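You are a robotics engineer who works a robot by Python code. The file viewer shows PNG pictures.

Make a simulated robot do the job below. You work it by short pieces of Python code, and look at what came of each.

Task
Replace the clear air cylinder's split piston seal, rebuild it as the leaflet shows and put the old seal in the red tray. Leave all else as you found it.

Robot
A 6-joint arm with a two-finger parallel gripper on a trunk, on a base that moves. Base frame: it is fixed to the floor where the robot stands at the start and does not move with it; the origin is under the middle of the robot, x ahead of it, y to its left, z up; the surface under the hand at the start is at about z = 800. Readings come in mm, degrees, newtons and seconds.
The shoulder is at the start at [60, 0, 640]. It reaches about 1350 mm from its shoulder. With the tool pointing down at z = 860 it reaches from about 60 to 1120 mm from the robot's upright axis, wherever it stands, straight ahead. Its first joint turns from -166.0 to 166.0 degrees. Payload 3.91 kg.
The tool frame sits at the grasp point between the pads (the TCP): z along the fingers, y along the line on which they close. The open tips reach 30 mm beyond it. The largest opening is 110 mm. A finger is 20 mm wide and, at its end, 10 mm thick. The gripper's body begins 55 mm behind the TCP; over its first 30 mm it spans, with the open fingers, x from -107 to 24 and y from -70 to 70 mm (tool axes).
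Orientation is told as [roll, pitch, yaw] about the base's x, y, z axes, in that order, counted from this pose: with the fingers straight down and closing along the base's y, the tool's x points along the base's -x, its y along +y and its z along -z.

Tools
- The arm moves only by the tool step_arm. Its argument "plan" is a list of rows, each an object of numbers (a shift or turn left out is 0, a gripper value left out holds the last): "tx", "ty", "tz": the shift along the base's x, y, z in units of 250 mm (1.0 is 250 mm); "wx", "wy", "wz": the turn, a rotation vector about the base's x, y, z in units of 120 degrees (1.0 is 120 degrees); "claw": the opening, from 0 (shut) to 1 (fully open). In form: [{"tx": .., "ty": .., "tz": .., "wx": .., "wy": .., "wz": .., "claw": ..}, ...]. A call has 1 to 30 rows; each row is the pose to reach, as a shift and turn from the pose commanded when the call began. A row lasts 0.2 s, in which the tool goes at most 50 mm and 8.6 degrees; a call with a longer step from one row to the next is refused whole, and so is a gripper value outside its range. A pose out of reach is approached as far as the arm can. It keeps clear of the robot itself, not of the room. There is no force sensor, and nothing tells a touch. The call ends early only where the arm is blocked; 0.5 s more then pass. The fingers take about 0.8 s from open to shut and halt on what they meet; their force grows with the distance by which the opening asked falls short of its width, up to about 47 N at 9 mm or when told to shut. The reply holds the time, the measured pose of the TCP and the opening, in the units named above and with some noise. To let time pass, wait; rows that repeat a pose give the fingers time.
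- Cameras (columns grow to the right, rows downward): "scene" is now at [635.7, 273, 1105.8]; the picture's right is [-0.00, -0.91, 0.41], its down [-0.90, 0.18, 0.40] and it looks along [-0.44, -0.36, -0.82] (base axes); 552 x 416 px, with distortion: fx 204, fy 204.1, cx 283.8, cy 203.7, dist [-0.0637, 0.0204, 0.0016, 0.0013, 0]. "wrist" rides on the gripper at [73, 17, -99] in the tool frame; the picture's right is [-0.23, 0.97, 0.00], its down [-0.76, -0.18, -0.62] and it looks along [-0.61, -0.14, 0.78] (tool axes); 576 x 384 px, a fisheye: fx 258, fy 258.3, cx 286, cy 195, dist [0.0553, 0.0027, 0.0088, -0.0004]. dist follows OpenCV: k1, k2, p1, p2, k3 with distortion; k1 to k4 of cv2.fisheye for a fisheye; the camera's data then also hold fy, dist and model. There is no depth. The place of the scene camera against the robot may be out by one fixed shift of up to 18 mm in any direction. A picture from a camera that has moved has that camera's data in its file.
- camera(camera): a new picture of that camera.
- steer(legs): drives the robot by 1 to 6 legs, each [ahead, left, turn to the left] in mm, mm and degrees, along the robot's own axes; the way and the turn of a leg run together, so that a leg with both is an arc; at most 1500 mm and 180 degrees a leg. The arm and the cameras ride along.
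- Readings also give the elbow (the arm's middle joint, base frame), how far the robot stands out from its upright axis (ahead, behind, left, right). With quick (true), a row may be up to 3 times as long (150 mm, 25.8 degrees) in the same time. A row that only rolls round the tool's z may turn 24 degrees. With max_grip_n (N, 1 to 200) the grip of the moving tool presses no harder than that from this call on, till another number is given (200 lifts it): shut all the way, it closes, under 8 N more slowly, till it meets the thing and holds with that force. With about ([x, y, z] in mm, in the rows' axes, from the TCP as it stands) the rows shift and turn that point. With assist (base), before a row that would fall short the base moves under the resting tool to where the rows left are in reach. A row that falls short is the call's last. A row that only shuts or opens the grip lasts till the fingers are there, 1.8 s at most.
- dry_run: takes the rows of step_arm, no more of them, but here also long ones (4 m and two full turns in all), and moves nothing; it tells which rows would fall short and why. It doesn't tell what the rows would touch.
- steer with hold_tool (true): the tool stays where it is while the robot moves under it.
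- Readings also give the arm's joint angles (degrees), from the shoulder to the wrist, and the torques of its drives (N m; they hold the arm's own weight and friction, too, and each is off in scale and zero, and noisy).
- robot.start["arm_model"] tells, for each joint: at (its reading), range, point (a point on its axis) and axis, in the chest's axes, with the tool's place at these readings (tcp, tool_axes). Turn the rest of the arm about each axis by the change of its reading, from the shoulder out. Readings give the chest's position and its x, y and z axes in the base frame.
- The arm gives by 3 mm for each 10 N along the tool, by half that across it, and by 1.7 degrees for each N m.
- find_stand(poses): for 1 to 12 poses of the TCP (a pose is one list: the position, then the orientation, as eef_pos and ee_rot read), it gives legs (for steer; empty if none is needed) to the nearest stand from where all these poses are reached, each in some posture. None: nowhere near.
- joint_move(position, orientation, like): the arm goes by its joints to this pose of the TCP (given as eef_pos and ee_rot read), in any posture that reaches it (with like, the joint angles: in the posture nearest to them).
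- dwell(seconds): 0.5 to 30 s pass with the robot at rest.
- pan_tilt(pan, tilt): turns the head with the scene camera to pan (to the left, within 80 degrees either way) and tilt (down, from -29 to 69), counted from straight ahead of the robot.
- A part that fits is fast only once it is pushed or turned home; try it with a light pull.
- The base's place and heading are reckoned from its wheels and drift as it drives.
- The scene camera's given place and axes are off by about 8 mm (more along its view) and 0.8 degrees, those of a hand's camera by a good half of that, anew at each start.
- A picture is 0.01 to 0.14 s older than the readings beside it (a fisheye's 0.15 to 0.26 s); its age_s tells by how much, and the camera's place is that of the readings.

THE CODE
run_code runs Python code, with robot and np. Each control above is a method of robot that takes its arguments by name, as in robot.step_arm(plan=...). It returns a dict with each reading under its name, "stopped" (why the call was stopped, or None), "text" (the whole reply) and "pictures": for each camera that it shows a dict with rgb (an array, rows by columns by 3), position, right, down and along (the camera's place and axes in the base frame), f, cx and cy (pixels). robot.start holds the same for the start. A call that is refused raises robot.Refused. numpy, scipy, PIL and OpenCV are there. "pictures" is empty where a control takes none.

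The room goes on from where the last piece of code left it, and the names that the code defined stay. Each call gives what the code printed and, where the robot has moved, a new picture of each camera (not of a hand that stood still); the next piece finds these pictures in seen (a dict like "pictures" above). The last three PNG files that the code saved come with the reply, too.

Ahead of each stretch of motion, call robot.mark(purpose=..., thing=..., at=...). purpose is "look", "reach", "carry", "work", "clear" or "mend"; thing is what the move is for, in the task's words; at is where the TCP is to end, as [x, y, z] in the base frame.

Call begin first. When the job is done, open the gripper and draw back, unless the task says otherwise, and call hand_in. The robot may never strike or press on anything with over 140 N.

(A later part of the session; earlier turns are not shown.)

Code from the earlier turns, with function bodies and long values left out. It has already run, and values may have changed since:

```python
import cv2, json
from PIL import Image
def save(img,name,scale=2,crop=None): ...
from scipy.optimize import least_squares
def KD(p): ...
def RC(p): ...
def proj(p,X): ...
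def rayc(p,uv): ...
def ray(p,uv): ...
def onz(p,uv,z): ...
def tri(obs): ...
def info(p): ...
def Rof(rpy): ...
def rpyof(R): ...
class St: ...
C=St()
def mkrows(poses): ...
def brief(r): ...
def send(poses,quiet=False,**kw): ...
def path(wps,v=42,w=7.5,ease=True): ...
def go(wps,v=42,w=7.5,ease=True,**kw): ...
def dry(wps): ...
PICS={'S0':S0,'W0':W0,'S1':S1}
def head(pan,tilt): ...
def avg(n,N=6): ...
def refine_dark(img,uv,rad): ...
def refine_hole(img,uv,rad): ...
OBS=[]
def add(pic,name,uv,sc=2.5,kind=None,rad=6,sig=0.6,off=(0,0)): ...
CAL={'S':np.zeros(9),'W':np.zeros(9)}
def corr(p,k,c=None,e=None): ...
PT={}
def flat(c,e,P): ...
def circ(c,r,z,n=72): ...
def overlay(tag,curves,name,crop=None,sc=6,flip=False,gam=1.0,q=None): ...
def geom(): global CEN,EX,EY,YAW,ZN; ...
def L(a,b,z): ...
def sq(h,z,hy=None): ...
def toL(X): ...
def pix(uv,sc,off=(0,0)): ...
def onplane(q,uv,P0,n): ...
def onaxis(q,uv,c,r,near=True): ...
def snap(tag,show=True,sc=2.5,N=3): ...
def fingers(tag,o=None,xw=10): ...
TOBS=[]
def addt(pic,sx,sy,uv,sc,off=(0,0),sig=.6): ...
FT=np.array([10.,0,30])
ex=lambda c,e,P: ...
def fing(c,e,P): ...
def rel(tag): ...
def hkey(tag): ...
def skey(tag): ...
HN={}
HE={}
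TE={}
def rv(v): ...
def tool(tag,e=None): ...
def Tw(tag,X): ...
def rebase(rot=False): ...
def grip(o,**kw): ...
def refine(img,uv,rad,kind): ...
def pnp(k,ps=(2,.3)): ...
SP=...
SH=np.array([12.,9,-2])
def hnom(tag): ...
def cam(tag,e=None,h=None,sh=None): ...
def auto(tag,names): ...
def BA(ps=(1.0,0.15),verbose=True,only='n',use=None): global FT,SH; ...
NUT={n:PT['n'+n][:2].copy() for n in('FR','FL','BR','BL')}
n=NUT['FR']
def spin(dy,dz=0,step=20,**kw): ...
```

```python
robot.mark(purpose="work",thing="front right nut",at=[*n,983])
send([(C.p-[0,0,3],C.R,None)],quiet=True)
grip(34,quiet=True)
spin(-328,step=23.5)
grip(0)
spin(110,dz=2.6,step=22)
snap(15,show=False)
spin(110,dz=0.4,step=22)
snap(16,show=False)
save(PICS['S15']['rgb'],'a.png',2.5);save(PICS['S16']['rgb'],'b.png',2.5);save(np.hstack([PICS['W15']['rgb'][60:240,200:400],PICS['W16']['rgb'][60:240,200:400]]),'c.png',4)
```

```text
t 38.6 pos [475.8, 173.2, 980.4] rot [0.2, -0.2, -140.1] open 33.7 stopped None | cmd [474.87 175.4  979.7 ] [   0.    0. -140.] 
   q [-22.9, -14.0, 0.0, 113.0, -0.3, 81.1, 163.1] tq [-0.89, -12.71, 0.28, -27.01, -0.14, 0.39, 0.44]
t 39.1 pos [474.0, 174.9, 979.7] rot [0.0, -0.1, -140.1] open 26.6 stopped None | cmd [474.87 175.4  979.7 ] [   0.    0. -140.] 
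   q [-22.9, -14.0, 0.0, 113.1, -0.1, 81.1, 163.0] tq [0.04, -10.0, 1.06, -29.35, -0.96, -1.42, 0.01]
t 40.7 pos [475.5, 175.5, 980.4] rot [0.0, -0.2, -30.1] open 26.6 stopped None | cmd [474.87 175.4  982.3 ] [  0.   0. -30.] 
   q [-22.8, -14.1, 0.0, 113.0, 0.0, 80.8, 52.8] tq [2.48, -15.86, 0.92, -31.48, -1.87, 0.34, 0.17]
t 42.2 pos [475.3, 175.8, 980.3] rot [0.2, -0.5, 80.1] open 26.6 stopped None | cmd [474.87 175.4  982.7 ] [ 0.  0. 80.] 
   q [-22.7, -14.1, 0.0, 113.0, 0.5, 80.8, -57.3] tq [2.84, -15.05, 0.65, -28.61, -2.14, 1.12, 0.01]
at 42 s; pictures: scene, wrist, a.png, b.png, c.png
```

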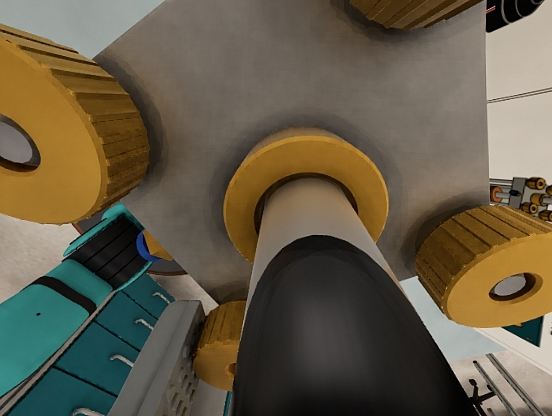

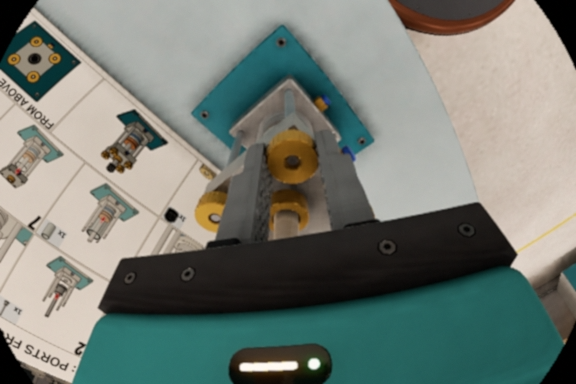

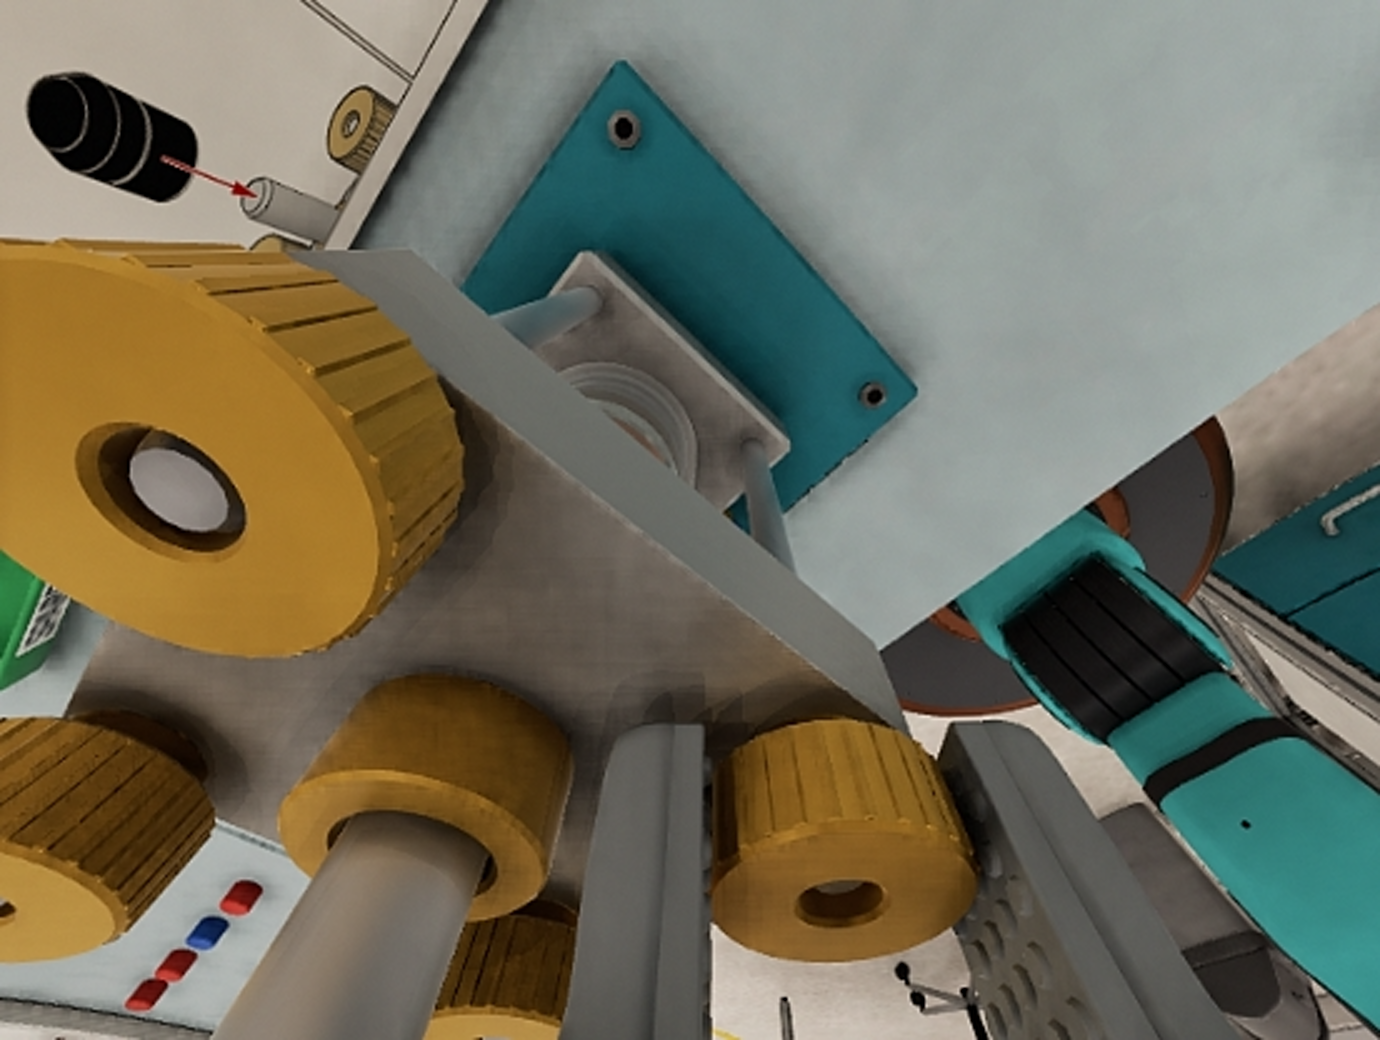

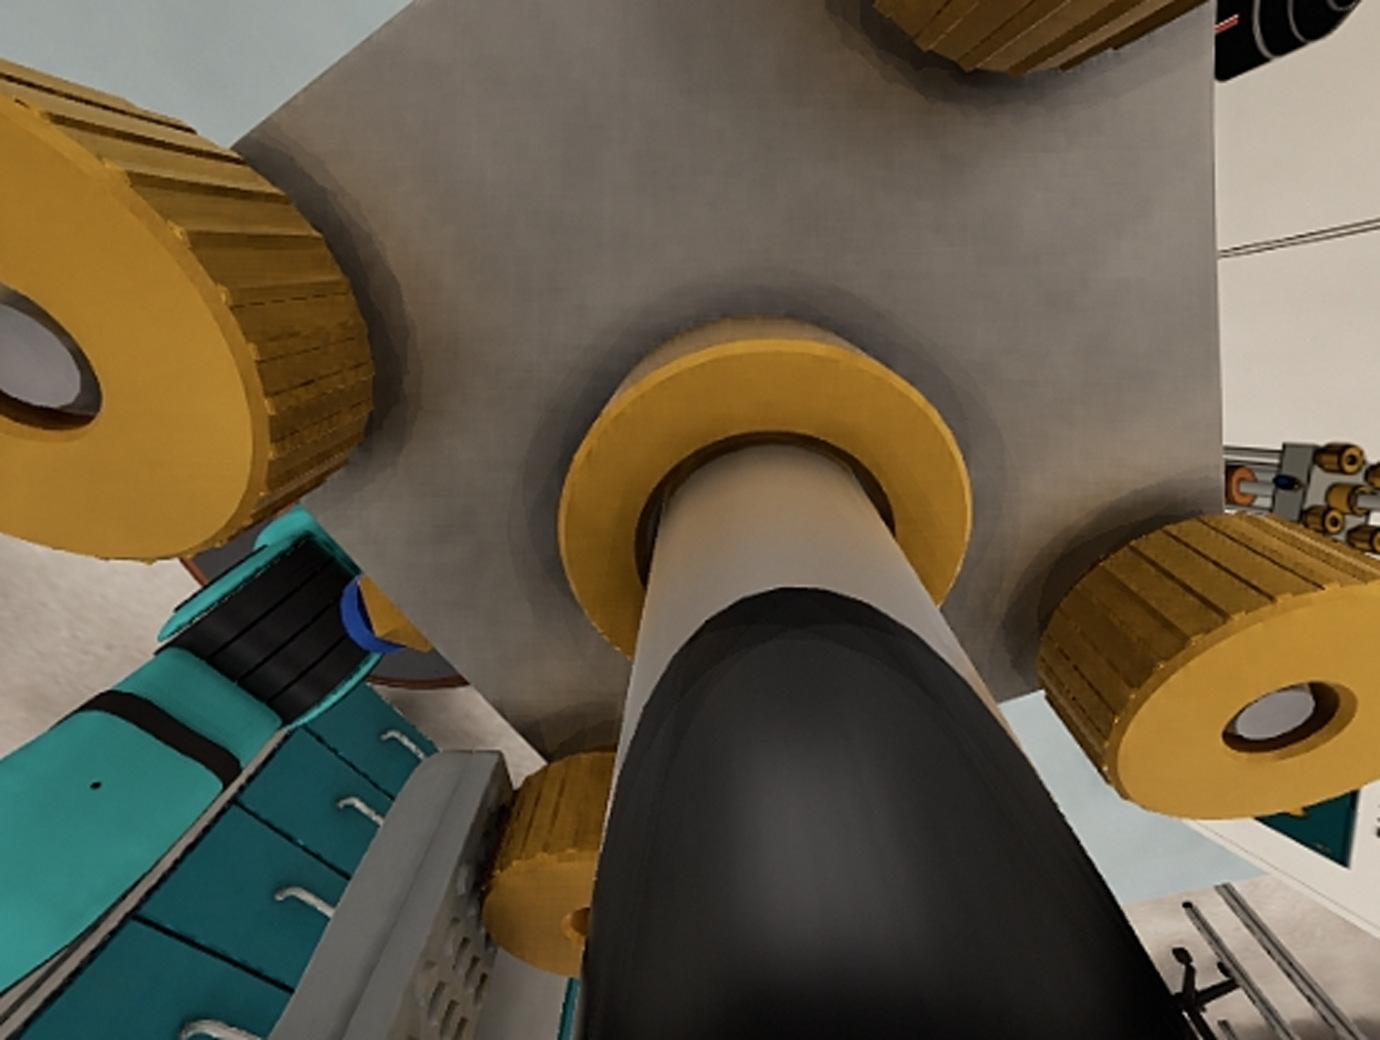

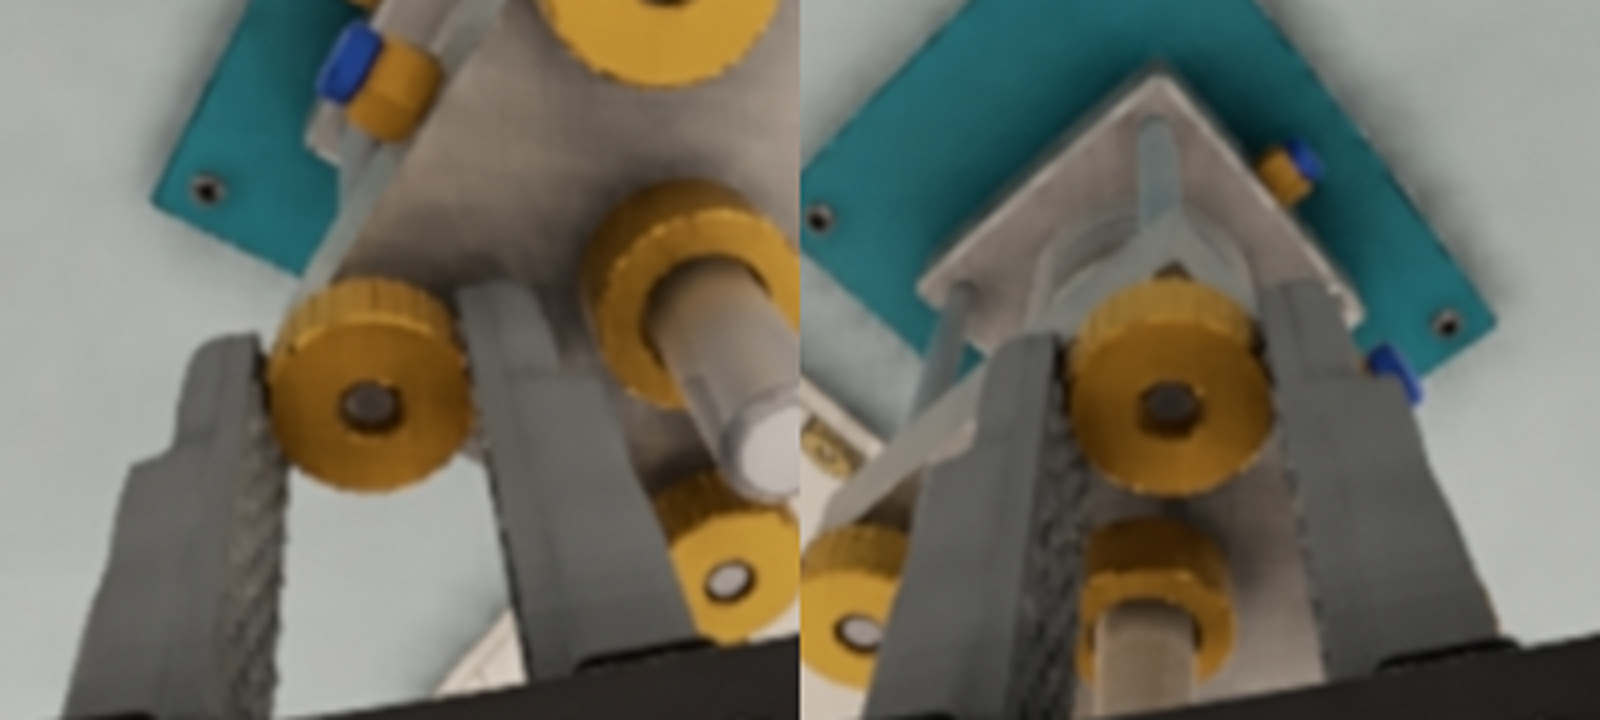

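```python
def force(r=None):
    r=r or C.last;t=np.array(r['joint torques']);q=r['joint angles'];az=np.radians(-q[0])
    er=np.array([np.cos(az),np.sin(az),0]);et=np.array([-er[1],er[0],0])
    Fr=(t[5]+0.15)/0.215;Ft=-(t[4]+0.05)/0.215
    el=np.array(r['elbow']);p=np.array(r['eef_pos']);d=(p-el)/1000
    Fz=(t[3]+27.2-Fr*(-d[2]))/(d@er)
    return Fr*er+Ft*et+[0,0,Fz]
print(force())
F=force();send([(C.p+np.r_[F[:2]*0.15,0],C.R,None)]);print(force())
spin(108,dz=0.4,step=22);print(force())
snap(17,show=False)
save(PICS['S17']['rgb'],'a.png',2.5);save(PICS['W17']['rgb'][60:240,200:400],'c.png',4)
```

```text
[ 1.7  11.25 -5.22]
t 42.6 pos [475.3, 175.8, 980.3] rot [0.2, -0.5, 80.1] open 26.6 stopped None | cmd [475.12 177.08 982.7 ] [ 0.  0. 80.] 
   q [-22.8, -14.1, 0.0, 113.0, 0.5, 80.8, -57.4] tq [0.87, -14.57, -0.17, -32.18, -1.83, -0.19, 0.09]
[-3.38  7.56 -8.96]
t 44.1 pos [473.9, 175.9, 981.2] rot [0.2, -0.6, -172.2] open 26.6 stopped None | cmd [475.12 177.08 983.1 ] [   0.    0. -172.] 
   q [-23.0, -13.9, 0.0, 112.8, 0.0, 81.6, -164.8] tq [0.46, -11.86, 0.33, -33.73, -0.31, -2.19, 0.1]
[-9.21 -2.59 -7.71]
at 44 s; pictures: scene, wrist, a.png, c.png
```

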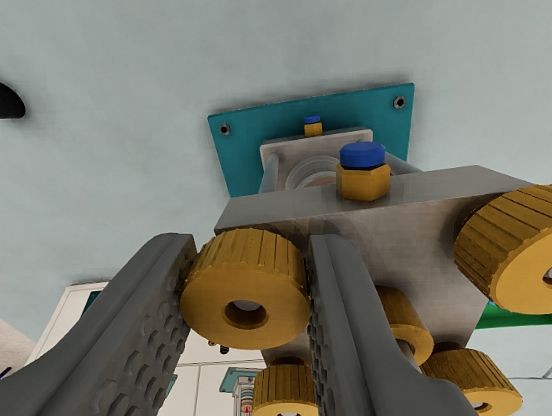

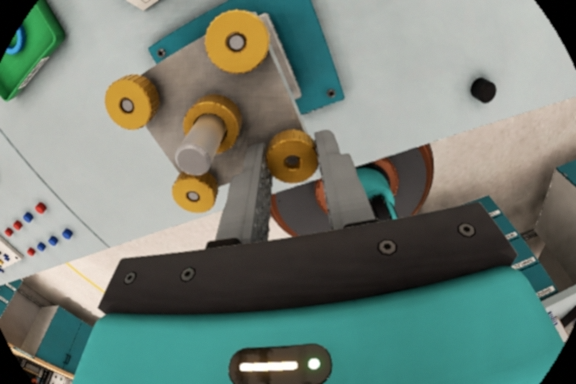

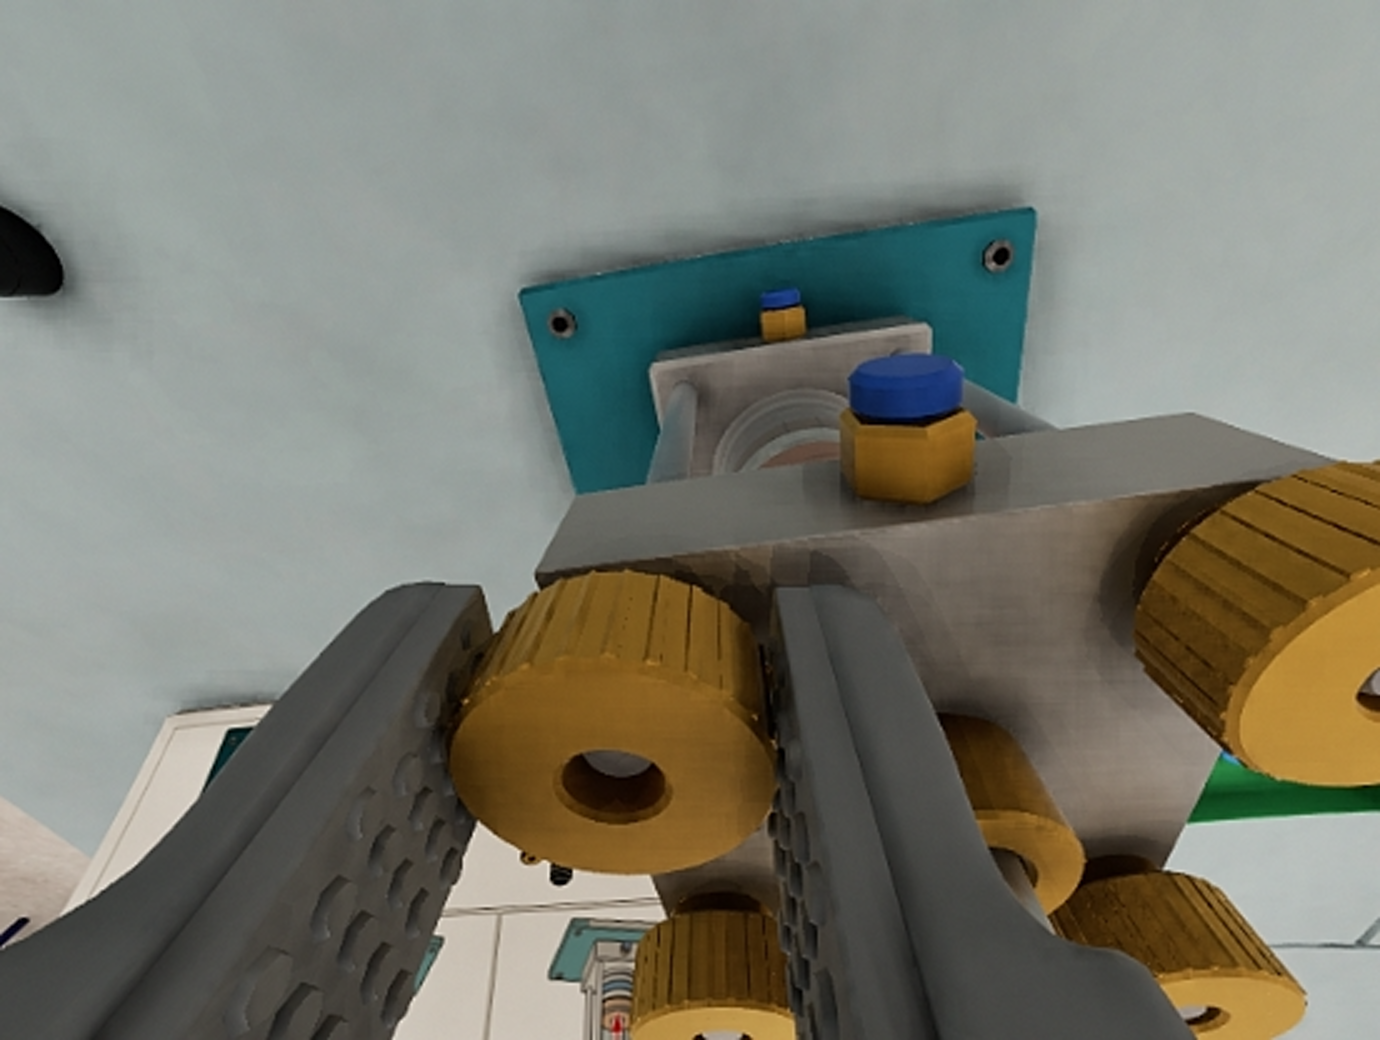

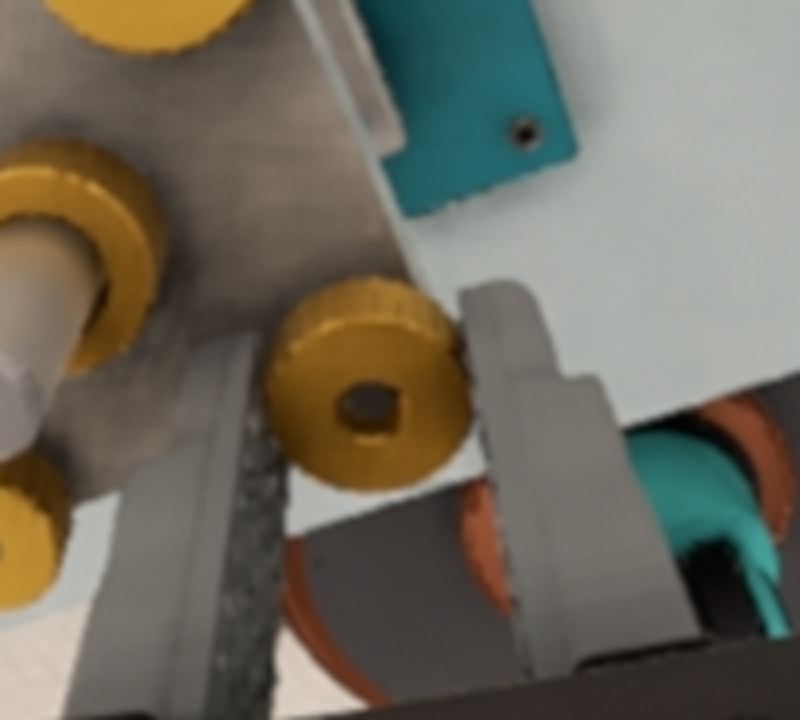

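```python
def intool(k,us,uw):
    X,res=tri([(cam('S%s'%k),us),(cam('W%s'%k),uw)]);t,R=tool('W%s'%k);print(k,(X-t)@R,res,X);return (X-t)@R
intool(11,pix((708,777),2.5),pix((374,425),4,(200,60)))
intool(12,pix((748,952),2.5),pix((374,425),4,(200,60)))
intool(13,pix((612,791),2.5),pix((372,424),4,(200,60)))
intool(15,pix((841,903),2.5),pix((370,407),4,(200,60)))
intool(17,pix((612,786),2.5),pix((370,408),4,(200,60)))
auto('S11',['sFR','sFL','sBR']);auto('W11',['nBL','nBR','nFL']);pnp(11)
auto('S13',['sFR','sFL']);auto('W13',['nBL','nBR','sFR','sBR']);pnp(13)
auto('S17',['sFR','sFL']);auto('W17',['nBL','nBR','sFR','sBR']);pnp(17)
```

```text
11 [-0.37  0.27 15.46] [array([1.2, 0.1]), array([ 0.4, -0.1])] [475.67 175.2  961.34]
12 [-0.27 -0.08 15.29] [array([-0.5, -0.1]), array([-0.3,  0.1])] [473.85 175.13 962.31]
13 [-0.24 -0.11 15.57] [array([0.4, 0. ]), array([ 0.2, -0. ])] [476.22 175.37 963.53]
15 [ 1.61 -0.01 16.93] [array([0.1, 0. ]), array([ 0.1, -0. ])] [474.16 176.27 963.47]
17 [ 1.4   0.08 16.96] [array([0.8, 0.1]), array([ 0.3, -0. ])] [475.13 175.93 964.23]
11 seen [475.3  175.83 977.58] [  -0.03   -0.21 -139.78] read [475.8 175.7 976.8] [   0.1   -0.2 -139.8] cmd [474.87 175.4  978.5 ] | SsFR:0.2 SsFL:0.2 SsBR:0.2 WnBL:0.2 WnBR:0.1 WnFL:0.2
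13 seen [475.98 174.71 978.3 ] [  -0.39   -0.55 -172.23] read [476.5 175.3 979.1] [   0.    -0.1 -171.6] cmd [474.87 175.4  979.7 ] | SsFR:0.9 SsFL:0.8 WnBL:1.6 WnBR:0.7 WsFR:0.6
17 seen [474.2  175.03 981.09] [  -0.12   -0.84 -172.46] read [473.9 175.9 981.2] [   0.2   -0.6 -172.2] cmd [475.12 177.08 983.1 ] | SsFR:0.4 SsFL:0.5 WnBL:0.7 WnBR:0.5 WsFR:0.4
at 44 s; pictures: none, as the robot has not moved
```

```python
from scipy.ndimage import map_coordinates, gaussian_filter
from scipy.optimize import minimize
def feat(q,kind):
    g=q['rgb'].astype(float)+1;s_=g.sum(2)+25
    if kind=='y': f=(g[...,0]-g[...,2])/s_
    elif kind=='b': f=(g[...,2]-g[...,0])/s_
    elif kind=='k': f=-np.log(s_)*.3
    elif kind=='w': f=np.log(s_)*.3
    return gaussian_filter(f,0.6)
def silh(q,c,r,z0,z1,ax=None):
    """outline of an upright cylinder: pixels and outward normals"""
    P=proj(q,np.r_[circ(c,r,z0,90),circ(c,r,z1,90)]).astype(np.float32)
    h=cv2.convexHull(P).reshape(-1,2).astype(float);h=np.r_[h,h[:1]]
    sl=np.r_[0,np.cumsum(np.linalg.norm(np.diff(h,axis=0),axis=1))];t=np.linspace(0,sl[-1],120,endpoint=False)
    p=np.c_[np.interp(t,sl,h[:,0]),np.interp(t,sl,h[:,1])];d=np.roll(p,-1,0)-np.roll(p,1,0);nn=np.c_[d[:,1],-d[:,0]];nn/=np.linalg.norm(nn,axis=1,keepdims=True)
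    if ((p-p.mean(0))*nn).sum()<0: nn=-nn
    return p,nn
def fitcyl(tags,c0,r,z0,z1,kind,freez=False,span=4,show=None,cap=0.25):
    Q=[cam(t) for t in tags];F=[feat(q,kind) for q in Q]
    def sc(x,dl=1.0):
        s_=0;dz=x[2] if freez else 0
        for q,f in zip(Q,F):
            p,nn=silh(q,x[:2],r,z0+dz,z1+dz);a=p-nn*dl;b=p+nn*dl
            d=map_coordinates(f,[a[:,1],a[:,0]],order=1,mode='nearest')-map_coordinates(f,[b[:,1],b[:,0]],order=1,mode='nearest')
            s_+=np.mean(np.clip(d,0,cap))
        return -s_
    g=np.arange(-span,span+.1,max(1,span/5));best=min((sc(np.r_[c0[0]+i,c0[1]+j,0],2.5),i,j) for i in g for j in g)
    x=np.r_[c0[0]+best[1],c0[1]+best[2],0]
    for dl in(2.5,1.2):
        x=minimize(sc,x,args=(dl,),method='Nelder-Mead',options=dict(initial_simplex=np.r_[[x],x+np.eye(3)*.7],xatol=.02,fatol=1e-6)).x
    if not freez: x[2]=0
    if show:
        ims=[]
        for t,q in zip(tags,Q):
            p,_=silh(q,x[:2],r,z0+x[2],z1+x[2]);m=p.mean(0);h=int(np.ptp(p,axis=0).max()*.9)+4;H,W=q['rgb'].shape[:2]
            x0=int(np.clip(m[0]-h,0,W-2*h));y0=int(np.clip(m[1]-h,0,H-2*h))
            im=overlay(t,[circ(x[:2],r,z0+x[2]),circ(x[:2],r,z1+x[2])],show,(max(x0,0),max(y0,0),x0+2*h,y0+2*h),600/(2*h),gam=.7);ims.append(cv2.resize(im,(600,600)))
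        Image.fromarray(np.hstack(ims)).save(show)
    X=np.r_[x[:2],z1+x[2]];t,R=tool(tags[0]);print('fit',X,'in tool',(X-t)@R,'score %.3f'%-sc(x,1.2));return X
send([(np.r_[C.p[:2],980.8],C.R,34/110)],quiet=True)
grip(34,quiet=True)
spin(-328,step=23.5)
snap(18,show=False)
X=fitcyl(['S18','W18'],n,14.1,952.2,964.2,'y',True,show='a.png')
for k_ in(11,17): fitcyl(['S%d'%k_,'W%d'%k_],n,14.1,950,962,'y',True,show='b.png')
```

```text
t 48.5 pos [476.9, 174.8, 981.8] rot [0.0, -0.2, -140.2] open 33.7 stopped None | cmd [475.12 177.08 980.8 ] [   0.    0. -140.] 
   q [-22.9, -13.8, 0.0, 112.8, -0.1, 81.2, 163.2] tq [0.46, -13.29, 0.29, -27.76, -0.09, 0.18, -0.1]
fit [475.49 174.83 964.82] in tool [-1.   -0.92 16.99] score 0.257
fit [475.3  175.76 961.73] in tool [ 0.01  0.06 15.85] score 0.278
fit [475.55 175.18 963.76] in tool [ 1.61  0.07 17.31] score 0.283
at 48 s; pictures: scene, wrist, a.png, b.png
```

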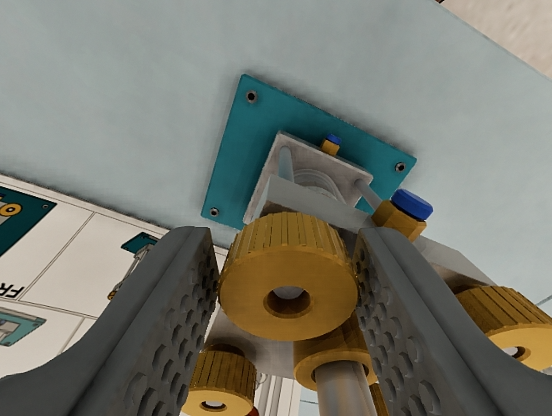

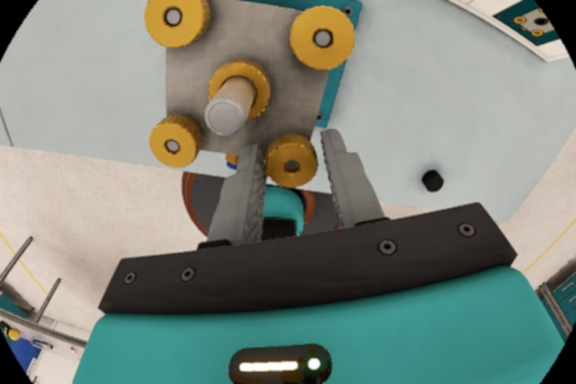

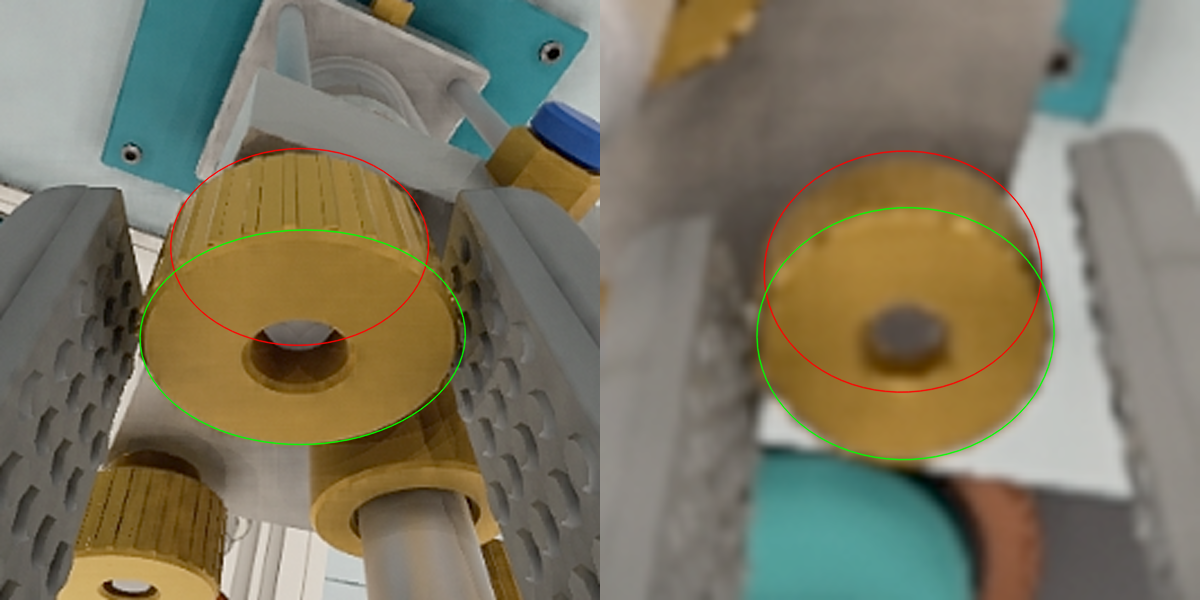

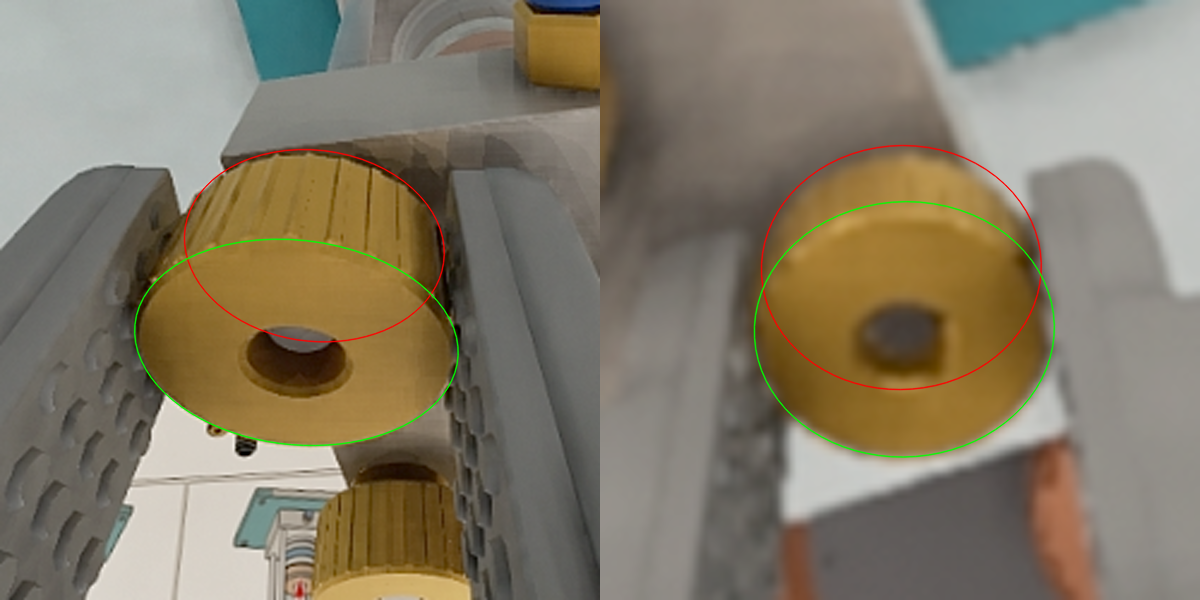

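```python
def centre(tag,X,f=0.8,z=None):
    t,R=tool(tag);d=(X-t);p=C.p+np.r_[f*d[:2],0]
    if z is not None: p[2]+=d[2]+z
    return p
send([(centre('W18',X),C.R,None),],quiet=True);grip(0);print(force())
spin(88,dz=3.0,step=22);print(force())
if force()[2]<-4:
    spin(110,dz=.4,step=22);print(force())
if force()[2]<-4:
    spin(130,dz=.5,step=22);print(force())
snap(19,show=False);print(C.yaw)
X=fitcyl(['S19','W19'],n,14.1,954.2,965.7,'y',True,show='a.png')
```

```text
t 49.7 pos [474.5, 175.6, 979.2] rot [0.0, -0.3, -140.0] open 26.7 stopped None | cmd [474.   177.11 980.8 ] [   0.    0. -140.] 
   q [-22.9, -14.0, 0.0, 113.0, 0.0, 81.2, 162.9] tq [0.33, -13.27, 0.84, -27.09, -0.25, -0.02, 0.04]
[ 0.2   1.09 -0.07]
t 51.1 pos [474.7, 175.6, 981.7] rot [-0.1, -0.2, -52.1] open 26.7 stopped None | cmd [474.   177.11 983.8 ] [  0.   0. -52.] 
   q [-23.1, -14.1, 0.0, 113.0, -0.4, 81.0, 75.2] tq [-0.94, -17.97, 0.76, -33.43, 0.9, 0.36, 0.18]
[  3.92  -3.13 -12.37]
t 52.6 pos [475.2, 177.0, 980.6] rot [0.0, -0.2, 58.1] open 26.7 stopped None | cmd [474.   177.11 984.2 ] [ 0.  0. 58.] 
   q [-22.9, -14.2, 0.0, 113.0, 0.1, 80.7, -35.2] tq [0.65, -18.47, -0.14, -35.26, -0.35, -0.34, 0.11]
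[ -1.36   0.94 -14.23]
t 54.4 pos [474.9, 176.9, 980.9] rot [0.0, -0.4, -171.9] open 26.7 stopped None | cmd [474.   177.11 984.7 ] [   0.    0. -172.] 
   q [-23.0, -14.0, 0.0, 112.9, 0.1, 81.4, -165.3] tq [-1.29, -19.63, -0.35, -37.41, 0.39, 0.04, 0.09]
[  1.61  -1.54 -18.98]
188.0
fit [475.78 177.1  964.79] in tool [ 1.01 -0.07 16.11] score 0.281
at 54 s; pictures: scene, wrist, a.png
```

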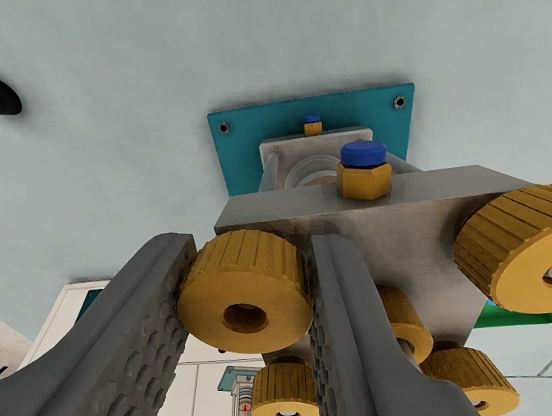

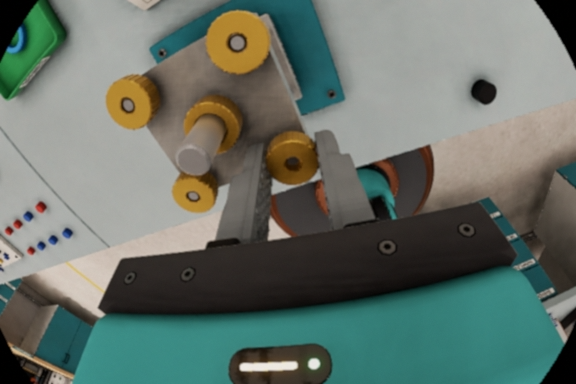

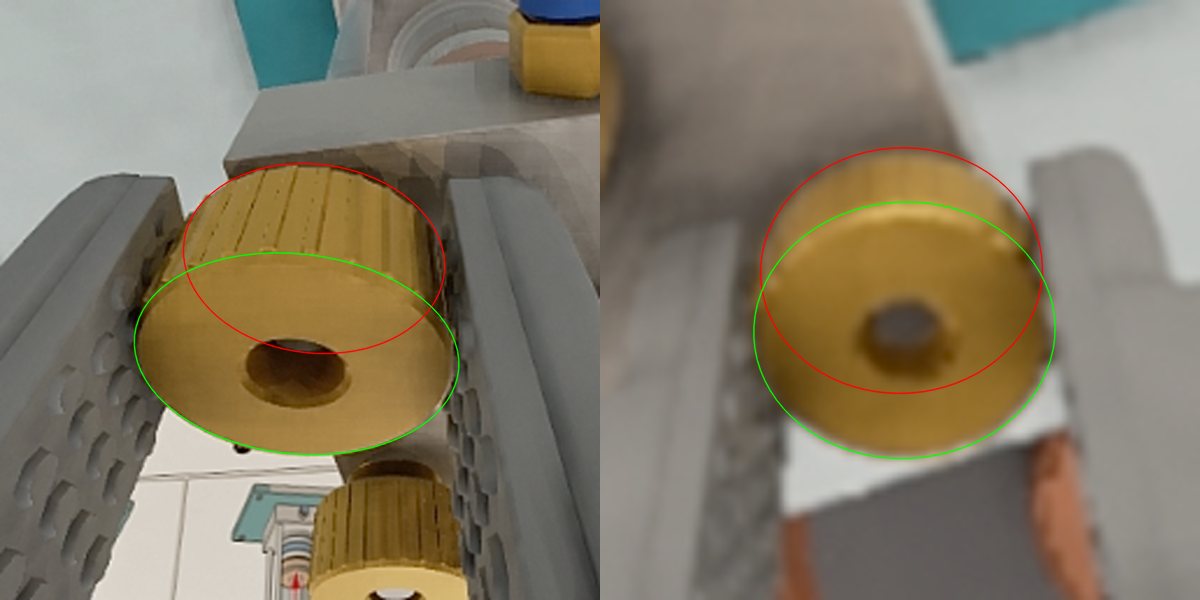

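```python
def rewind(dy,z,o=34):
    send([(np.r_[C.p[:2],z],C.R,o/110)],quiet=True)
    spin(dy,step=23.5,quiet=True)
send([(np.r_[C.p[:2],982.0],C.R,None)],quiet=True);grip(34,quiet=True);spin(-328,step=23.5)
snap(20,show=False)
X=fitcyl(['S20','W20'],n,14.1,954.2,965.7,'y',True)
send([(centre('W20',X,.7),C.R,None),],quiet=True);grip(0);print(force())
spin(110,dz=2.2,step=22);print(force())
if force()[2]<-3.5:
    spin(110,dz=.4,step=22);print(force())
if force()[2]<-3.5:
    spin(108,dz=.4,step=22);print(force())
snap(21,show=False);print(C.yaw)
X=fitcyl(['S21','W21'],n,14.1,955.2,966.7,'y',True,show='a.png')
```

```text
t 59.3 pos [472.5, 175.2, 981.0] rot [-0.2, -0.1, -140.0] open 33.6 stopped None | cmd [474.   177.11 982.  ] [   0.    0. -140.] 
   q [-23.0, -14.1, 0.0, 112.9, 0.1, 81.3, 163.0] tq [0.71, -11.39, 0.27, -27.52, -0.14, 0.22, 0.0]
fit [474.04 175.38 964.47] in tool [ 1.32  0.92 16.52] score 0.271
t 60.5 pos [475.4, 176.5, 979.8] rot [-0.4, -0.2, -139.8] open 27.1 stopped None | cmd [475.08 177.23 982.  ] [   0.    0. -140.] 
   q [-22.9, -13.9, 0.0, 112.8, 0.2, 81.3, 162.7] tq [0.05, -12.17, 1.24, -27.86, -0.16, -0.1, 0.01]
[ 0.02  0.56 -1.3 ]
t 62.1 pos [474.6, 175.8, 981.0] rot [-0.2, 0.0, -30.0] open 27.1 stopped None | cmd [475.08 177.23 984.2 ] [  0.   0. -30.] 
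   q [-23.0, -14.0, 0.0, 112.8, -0.2, 81.2, 52.9] tq [1.0, -12.94, 0.63, -32.93, -1.24, -2.36, 0.06]
[-11.62   1.08  -5.84]
t 63.6 pos [475.1, 176.0, 981.0] rot [-0.1, 0.0, 80.1] open 27.1 stopped None | cmd [475.08 177.23 984.6 ] [ 0.  0. 80.] 
   q [-23.0, -14.1, 0.0, 112.9, -0.1, 81.1, -57.2] tq [-0.67, -15.1, 0.8, -32.25, 0.68, -1.29, 0.14]
[-3.55 -5.2  -6.79]
t 65.0 pos [475.3, 174.7, 984.9] rot [0.1, 0.1, -172.0] open 27.1 stopped None | cmd [475.08 177.23 985.  ] [   0.    0. -172.] 
   q [-23.0, -14.1, 0.0, 112.7, -0.2, 81.3, -164.9] tq [0.04, -13.31, -0.18, -27.54, -0.15, 0.91, 0.1]
[ 4.36  2.35 -2.79]
188.0
fit [475.45 174.76 968.64] in tool [ 0.13 -0.06 16.26] score 0.278
at 65 s; pictures: scene, wrist, a.png
```

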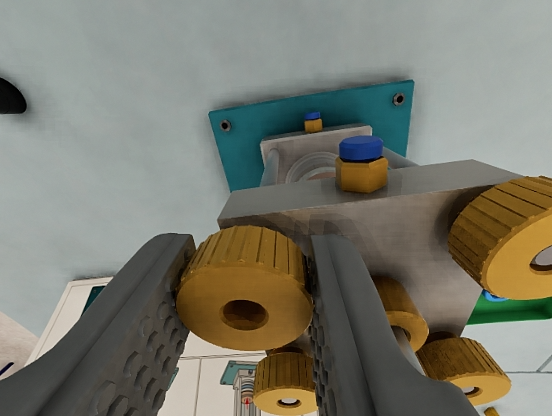

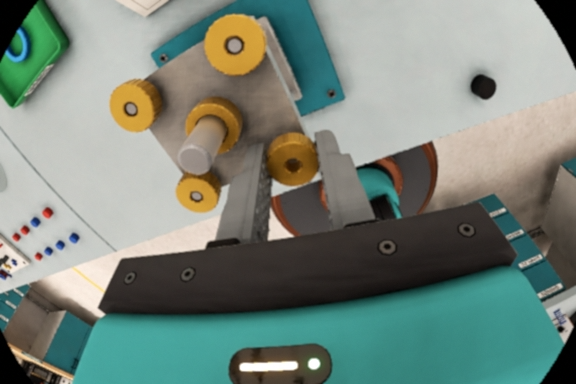

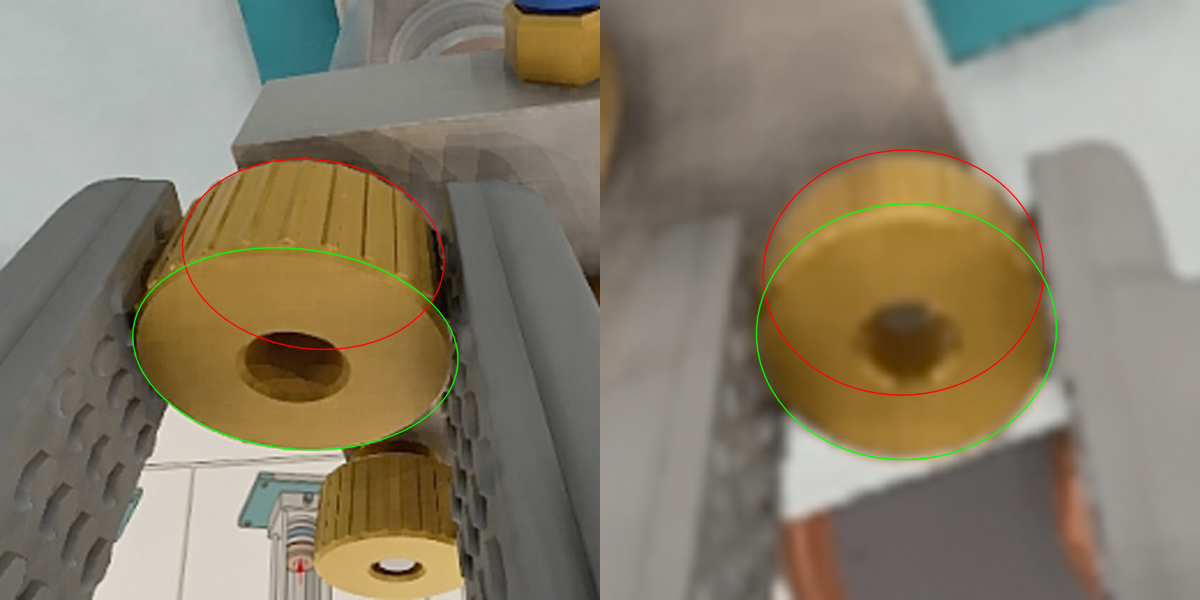

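```python
s_=SP['FR']
robot.mark(purpose="carry",thing="front right nut",at=[*s_,836])
go([(C.p+[0,-0.7,22],None,None)],v=8);print(force())
snap(22,show=False)
go([(C.p+[-2,-15,22],(0,0,170),None),((*(0.85*s_+0.15*n),960),(0,0,80),None),((*s_,850),(0,0,25),None)],w=8.3)
snap(23,show=False)
X=fitcyl(['S23','W23'],s_,14.1,822,833.5,'y',True)
save(PICS['S22']['rgb'],'a.png',2.5)
overlay('S23',[circ(X,14.1,X[2]),circ(X,14.1,X[2]-11.5),circ(X,8,X[2]-20)],'b.png',(190,250,410,416),5,gam=.6)
save(PICS['W22']['rgb'],'c.png',2.5)
```

```text
t 66.4 pos [475.6, 173.9, 1005.3] rot [0.2, 0.0, -172.1] open 27.1 stopped None | cmd [ 475.08  176.53 1007.  ] [   0.    0. -172.] 
   q [-23.0, -14.2, 0.0, 110.4, -0.2, 83.7, -164.9] tq [0.09, -13.26, 0.75, -28.34, 0.07, 0.34, -0.15]
[ 2.32  0.38 -2.99]
t 71.1 pos [452.7, -4.9, 849.7] rot [-0.1, 0.0, 25.2] open 27.1 stopped None | cmd [452.11  -0.78 850.  ] [ 0.  0. 25.] 
   q [0.5, -17.5, 0.0, 129.6, 0.0, 67.7, -25.8] tq [-0.99, -7.94, 1.55, -27.46, 0.03, -0.27, 0.1]
fit [452.37  -5.25 833.48] in tool [ 0.45 -0.15 16.22] score 0.334
at 71 s; pictures: scene, wrist, a.png, b.png, c.png
```

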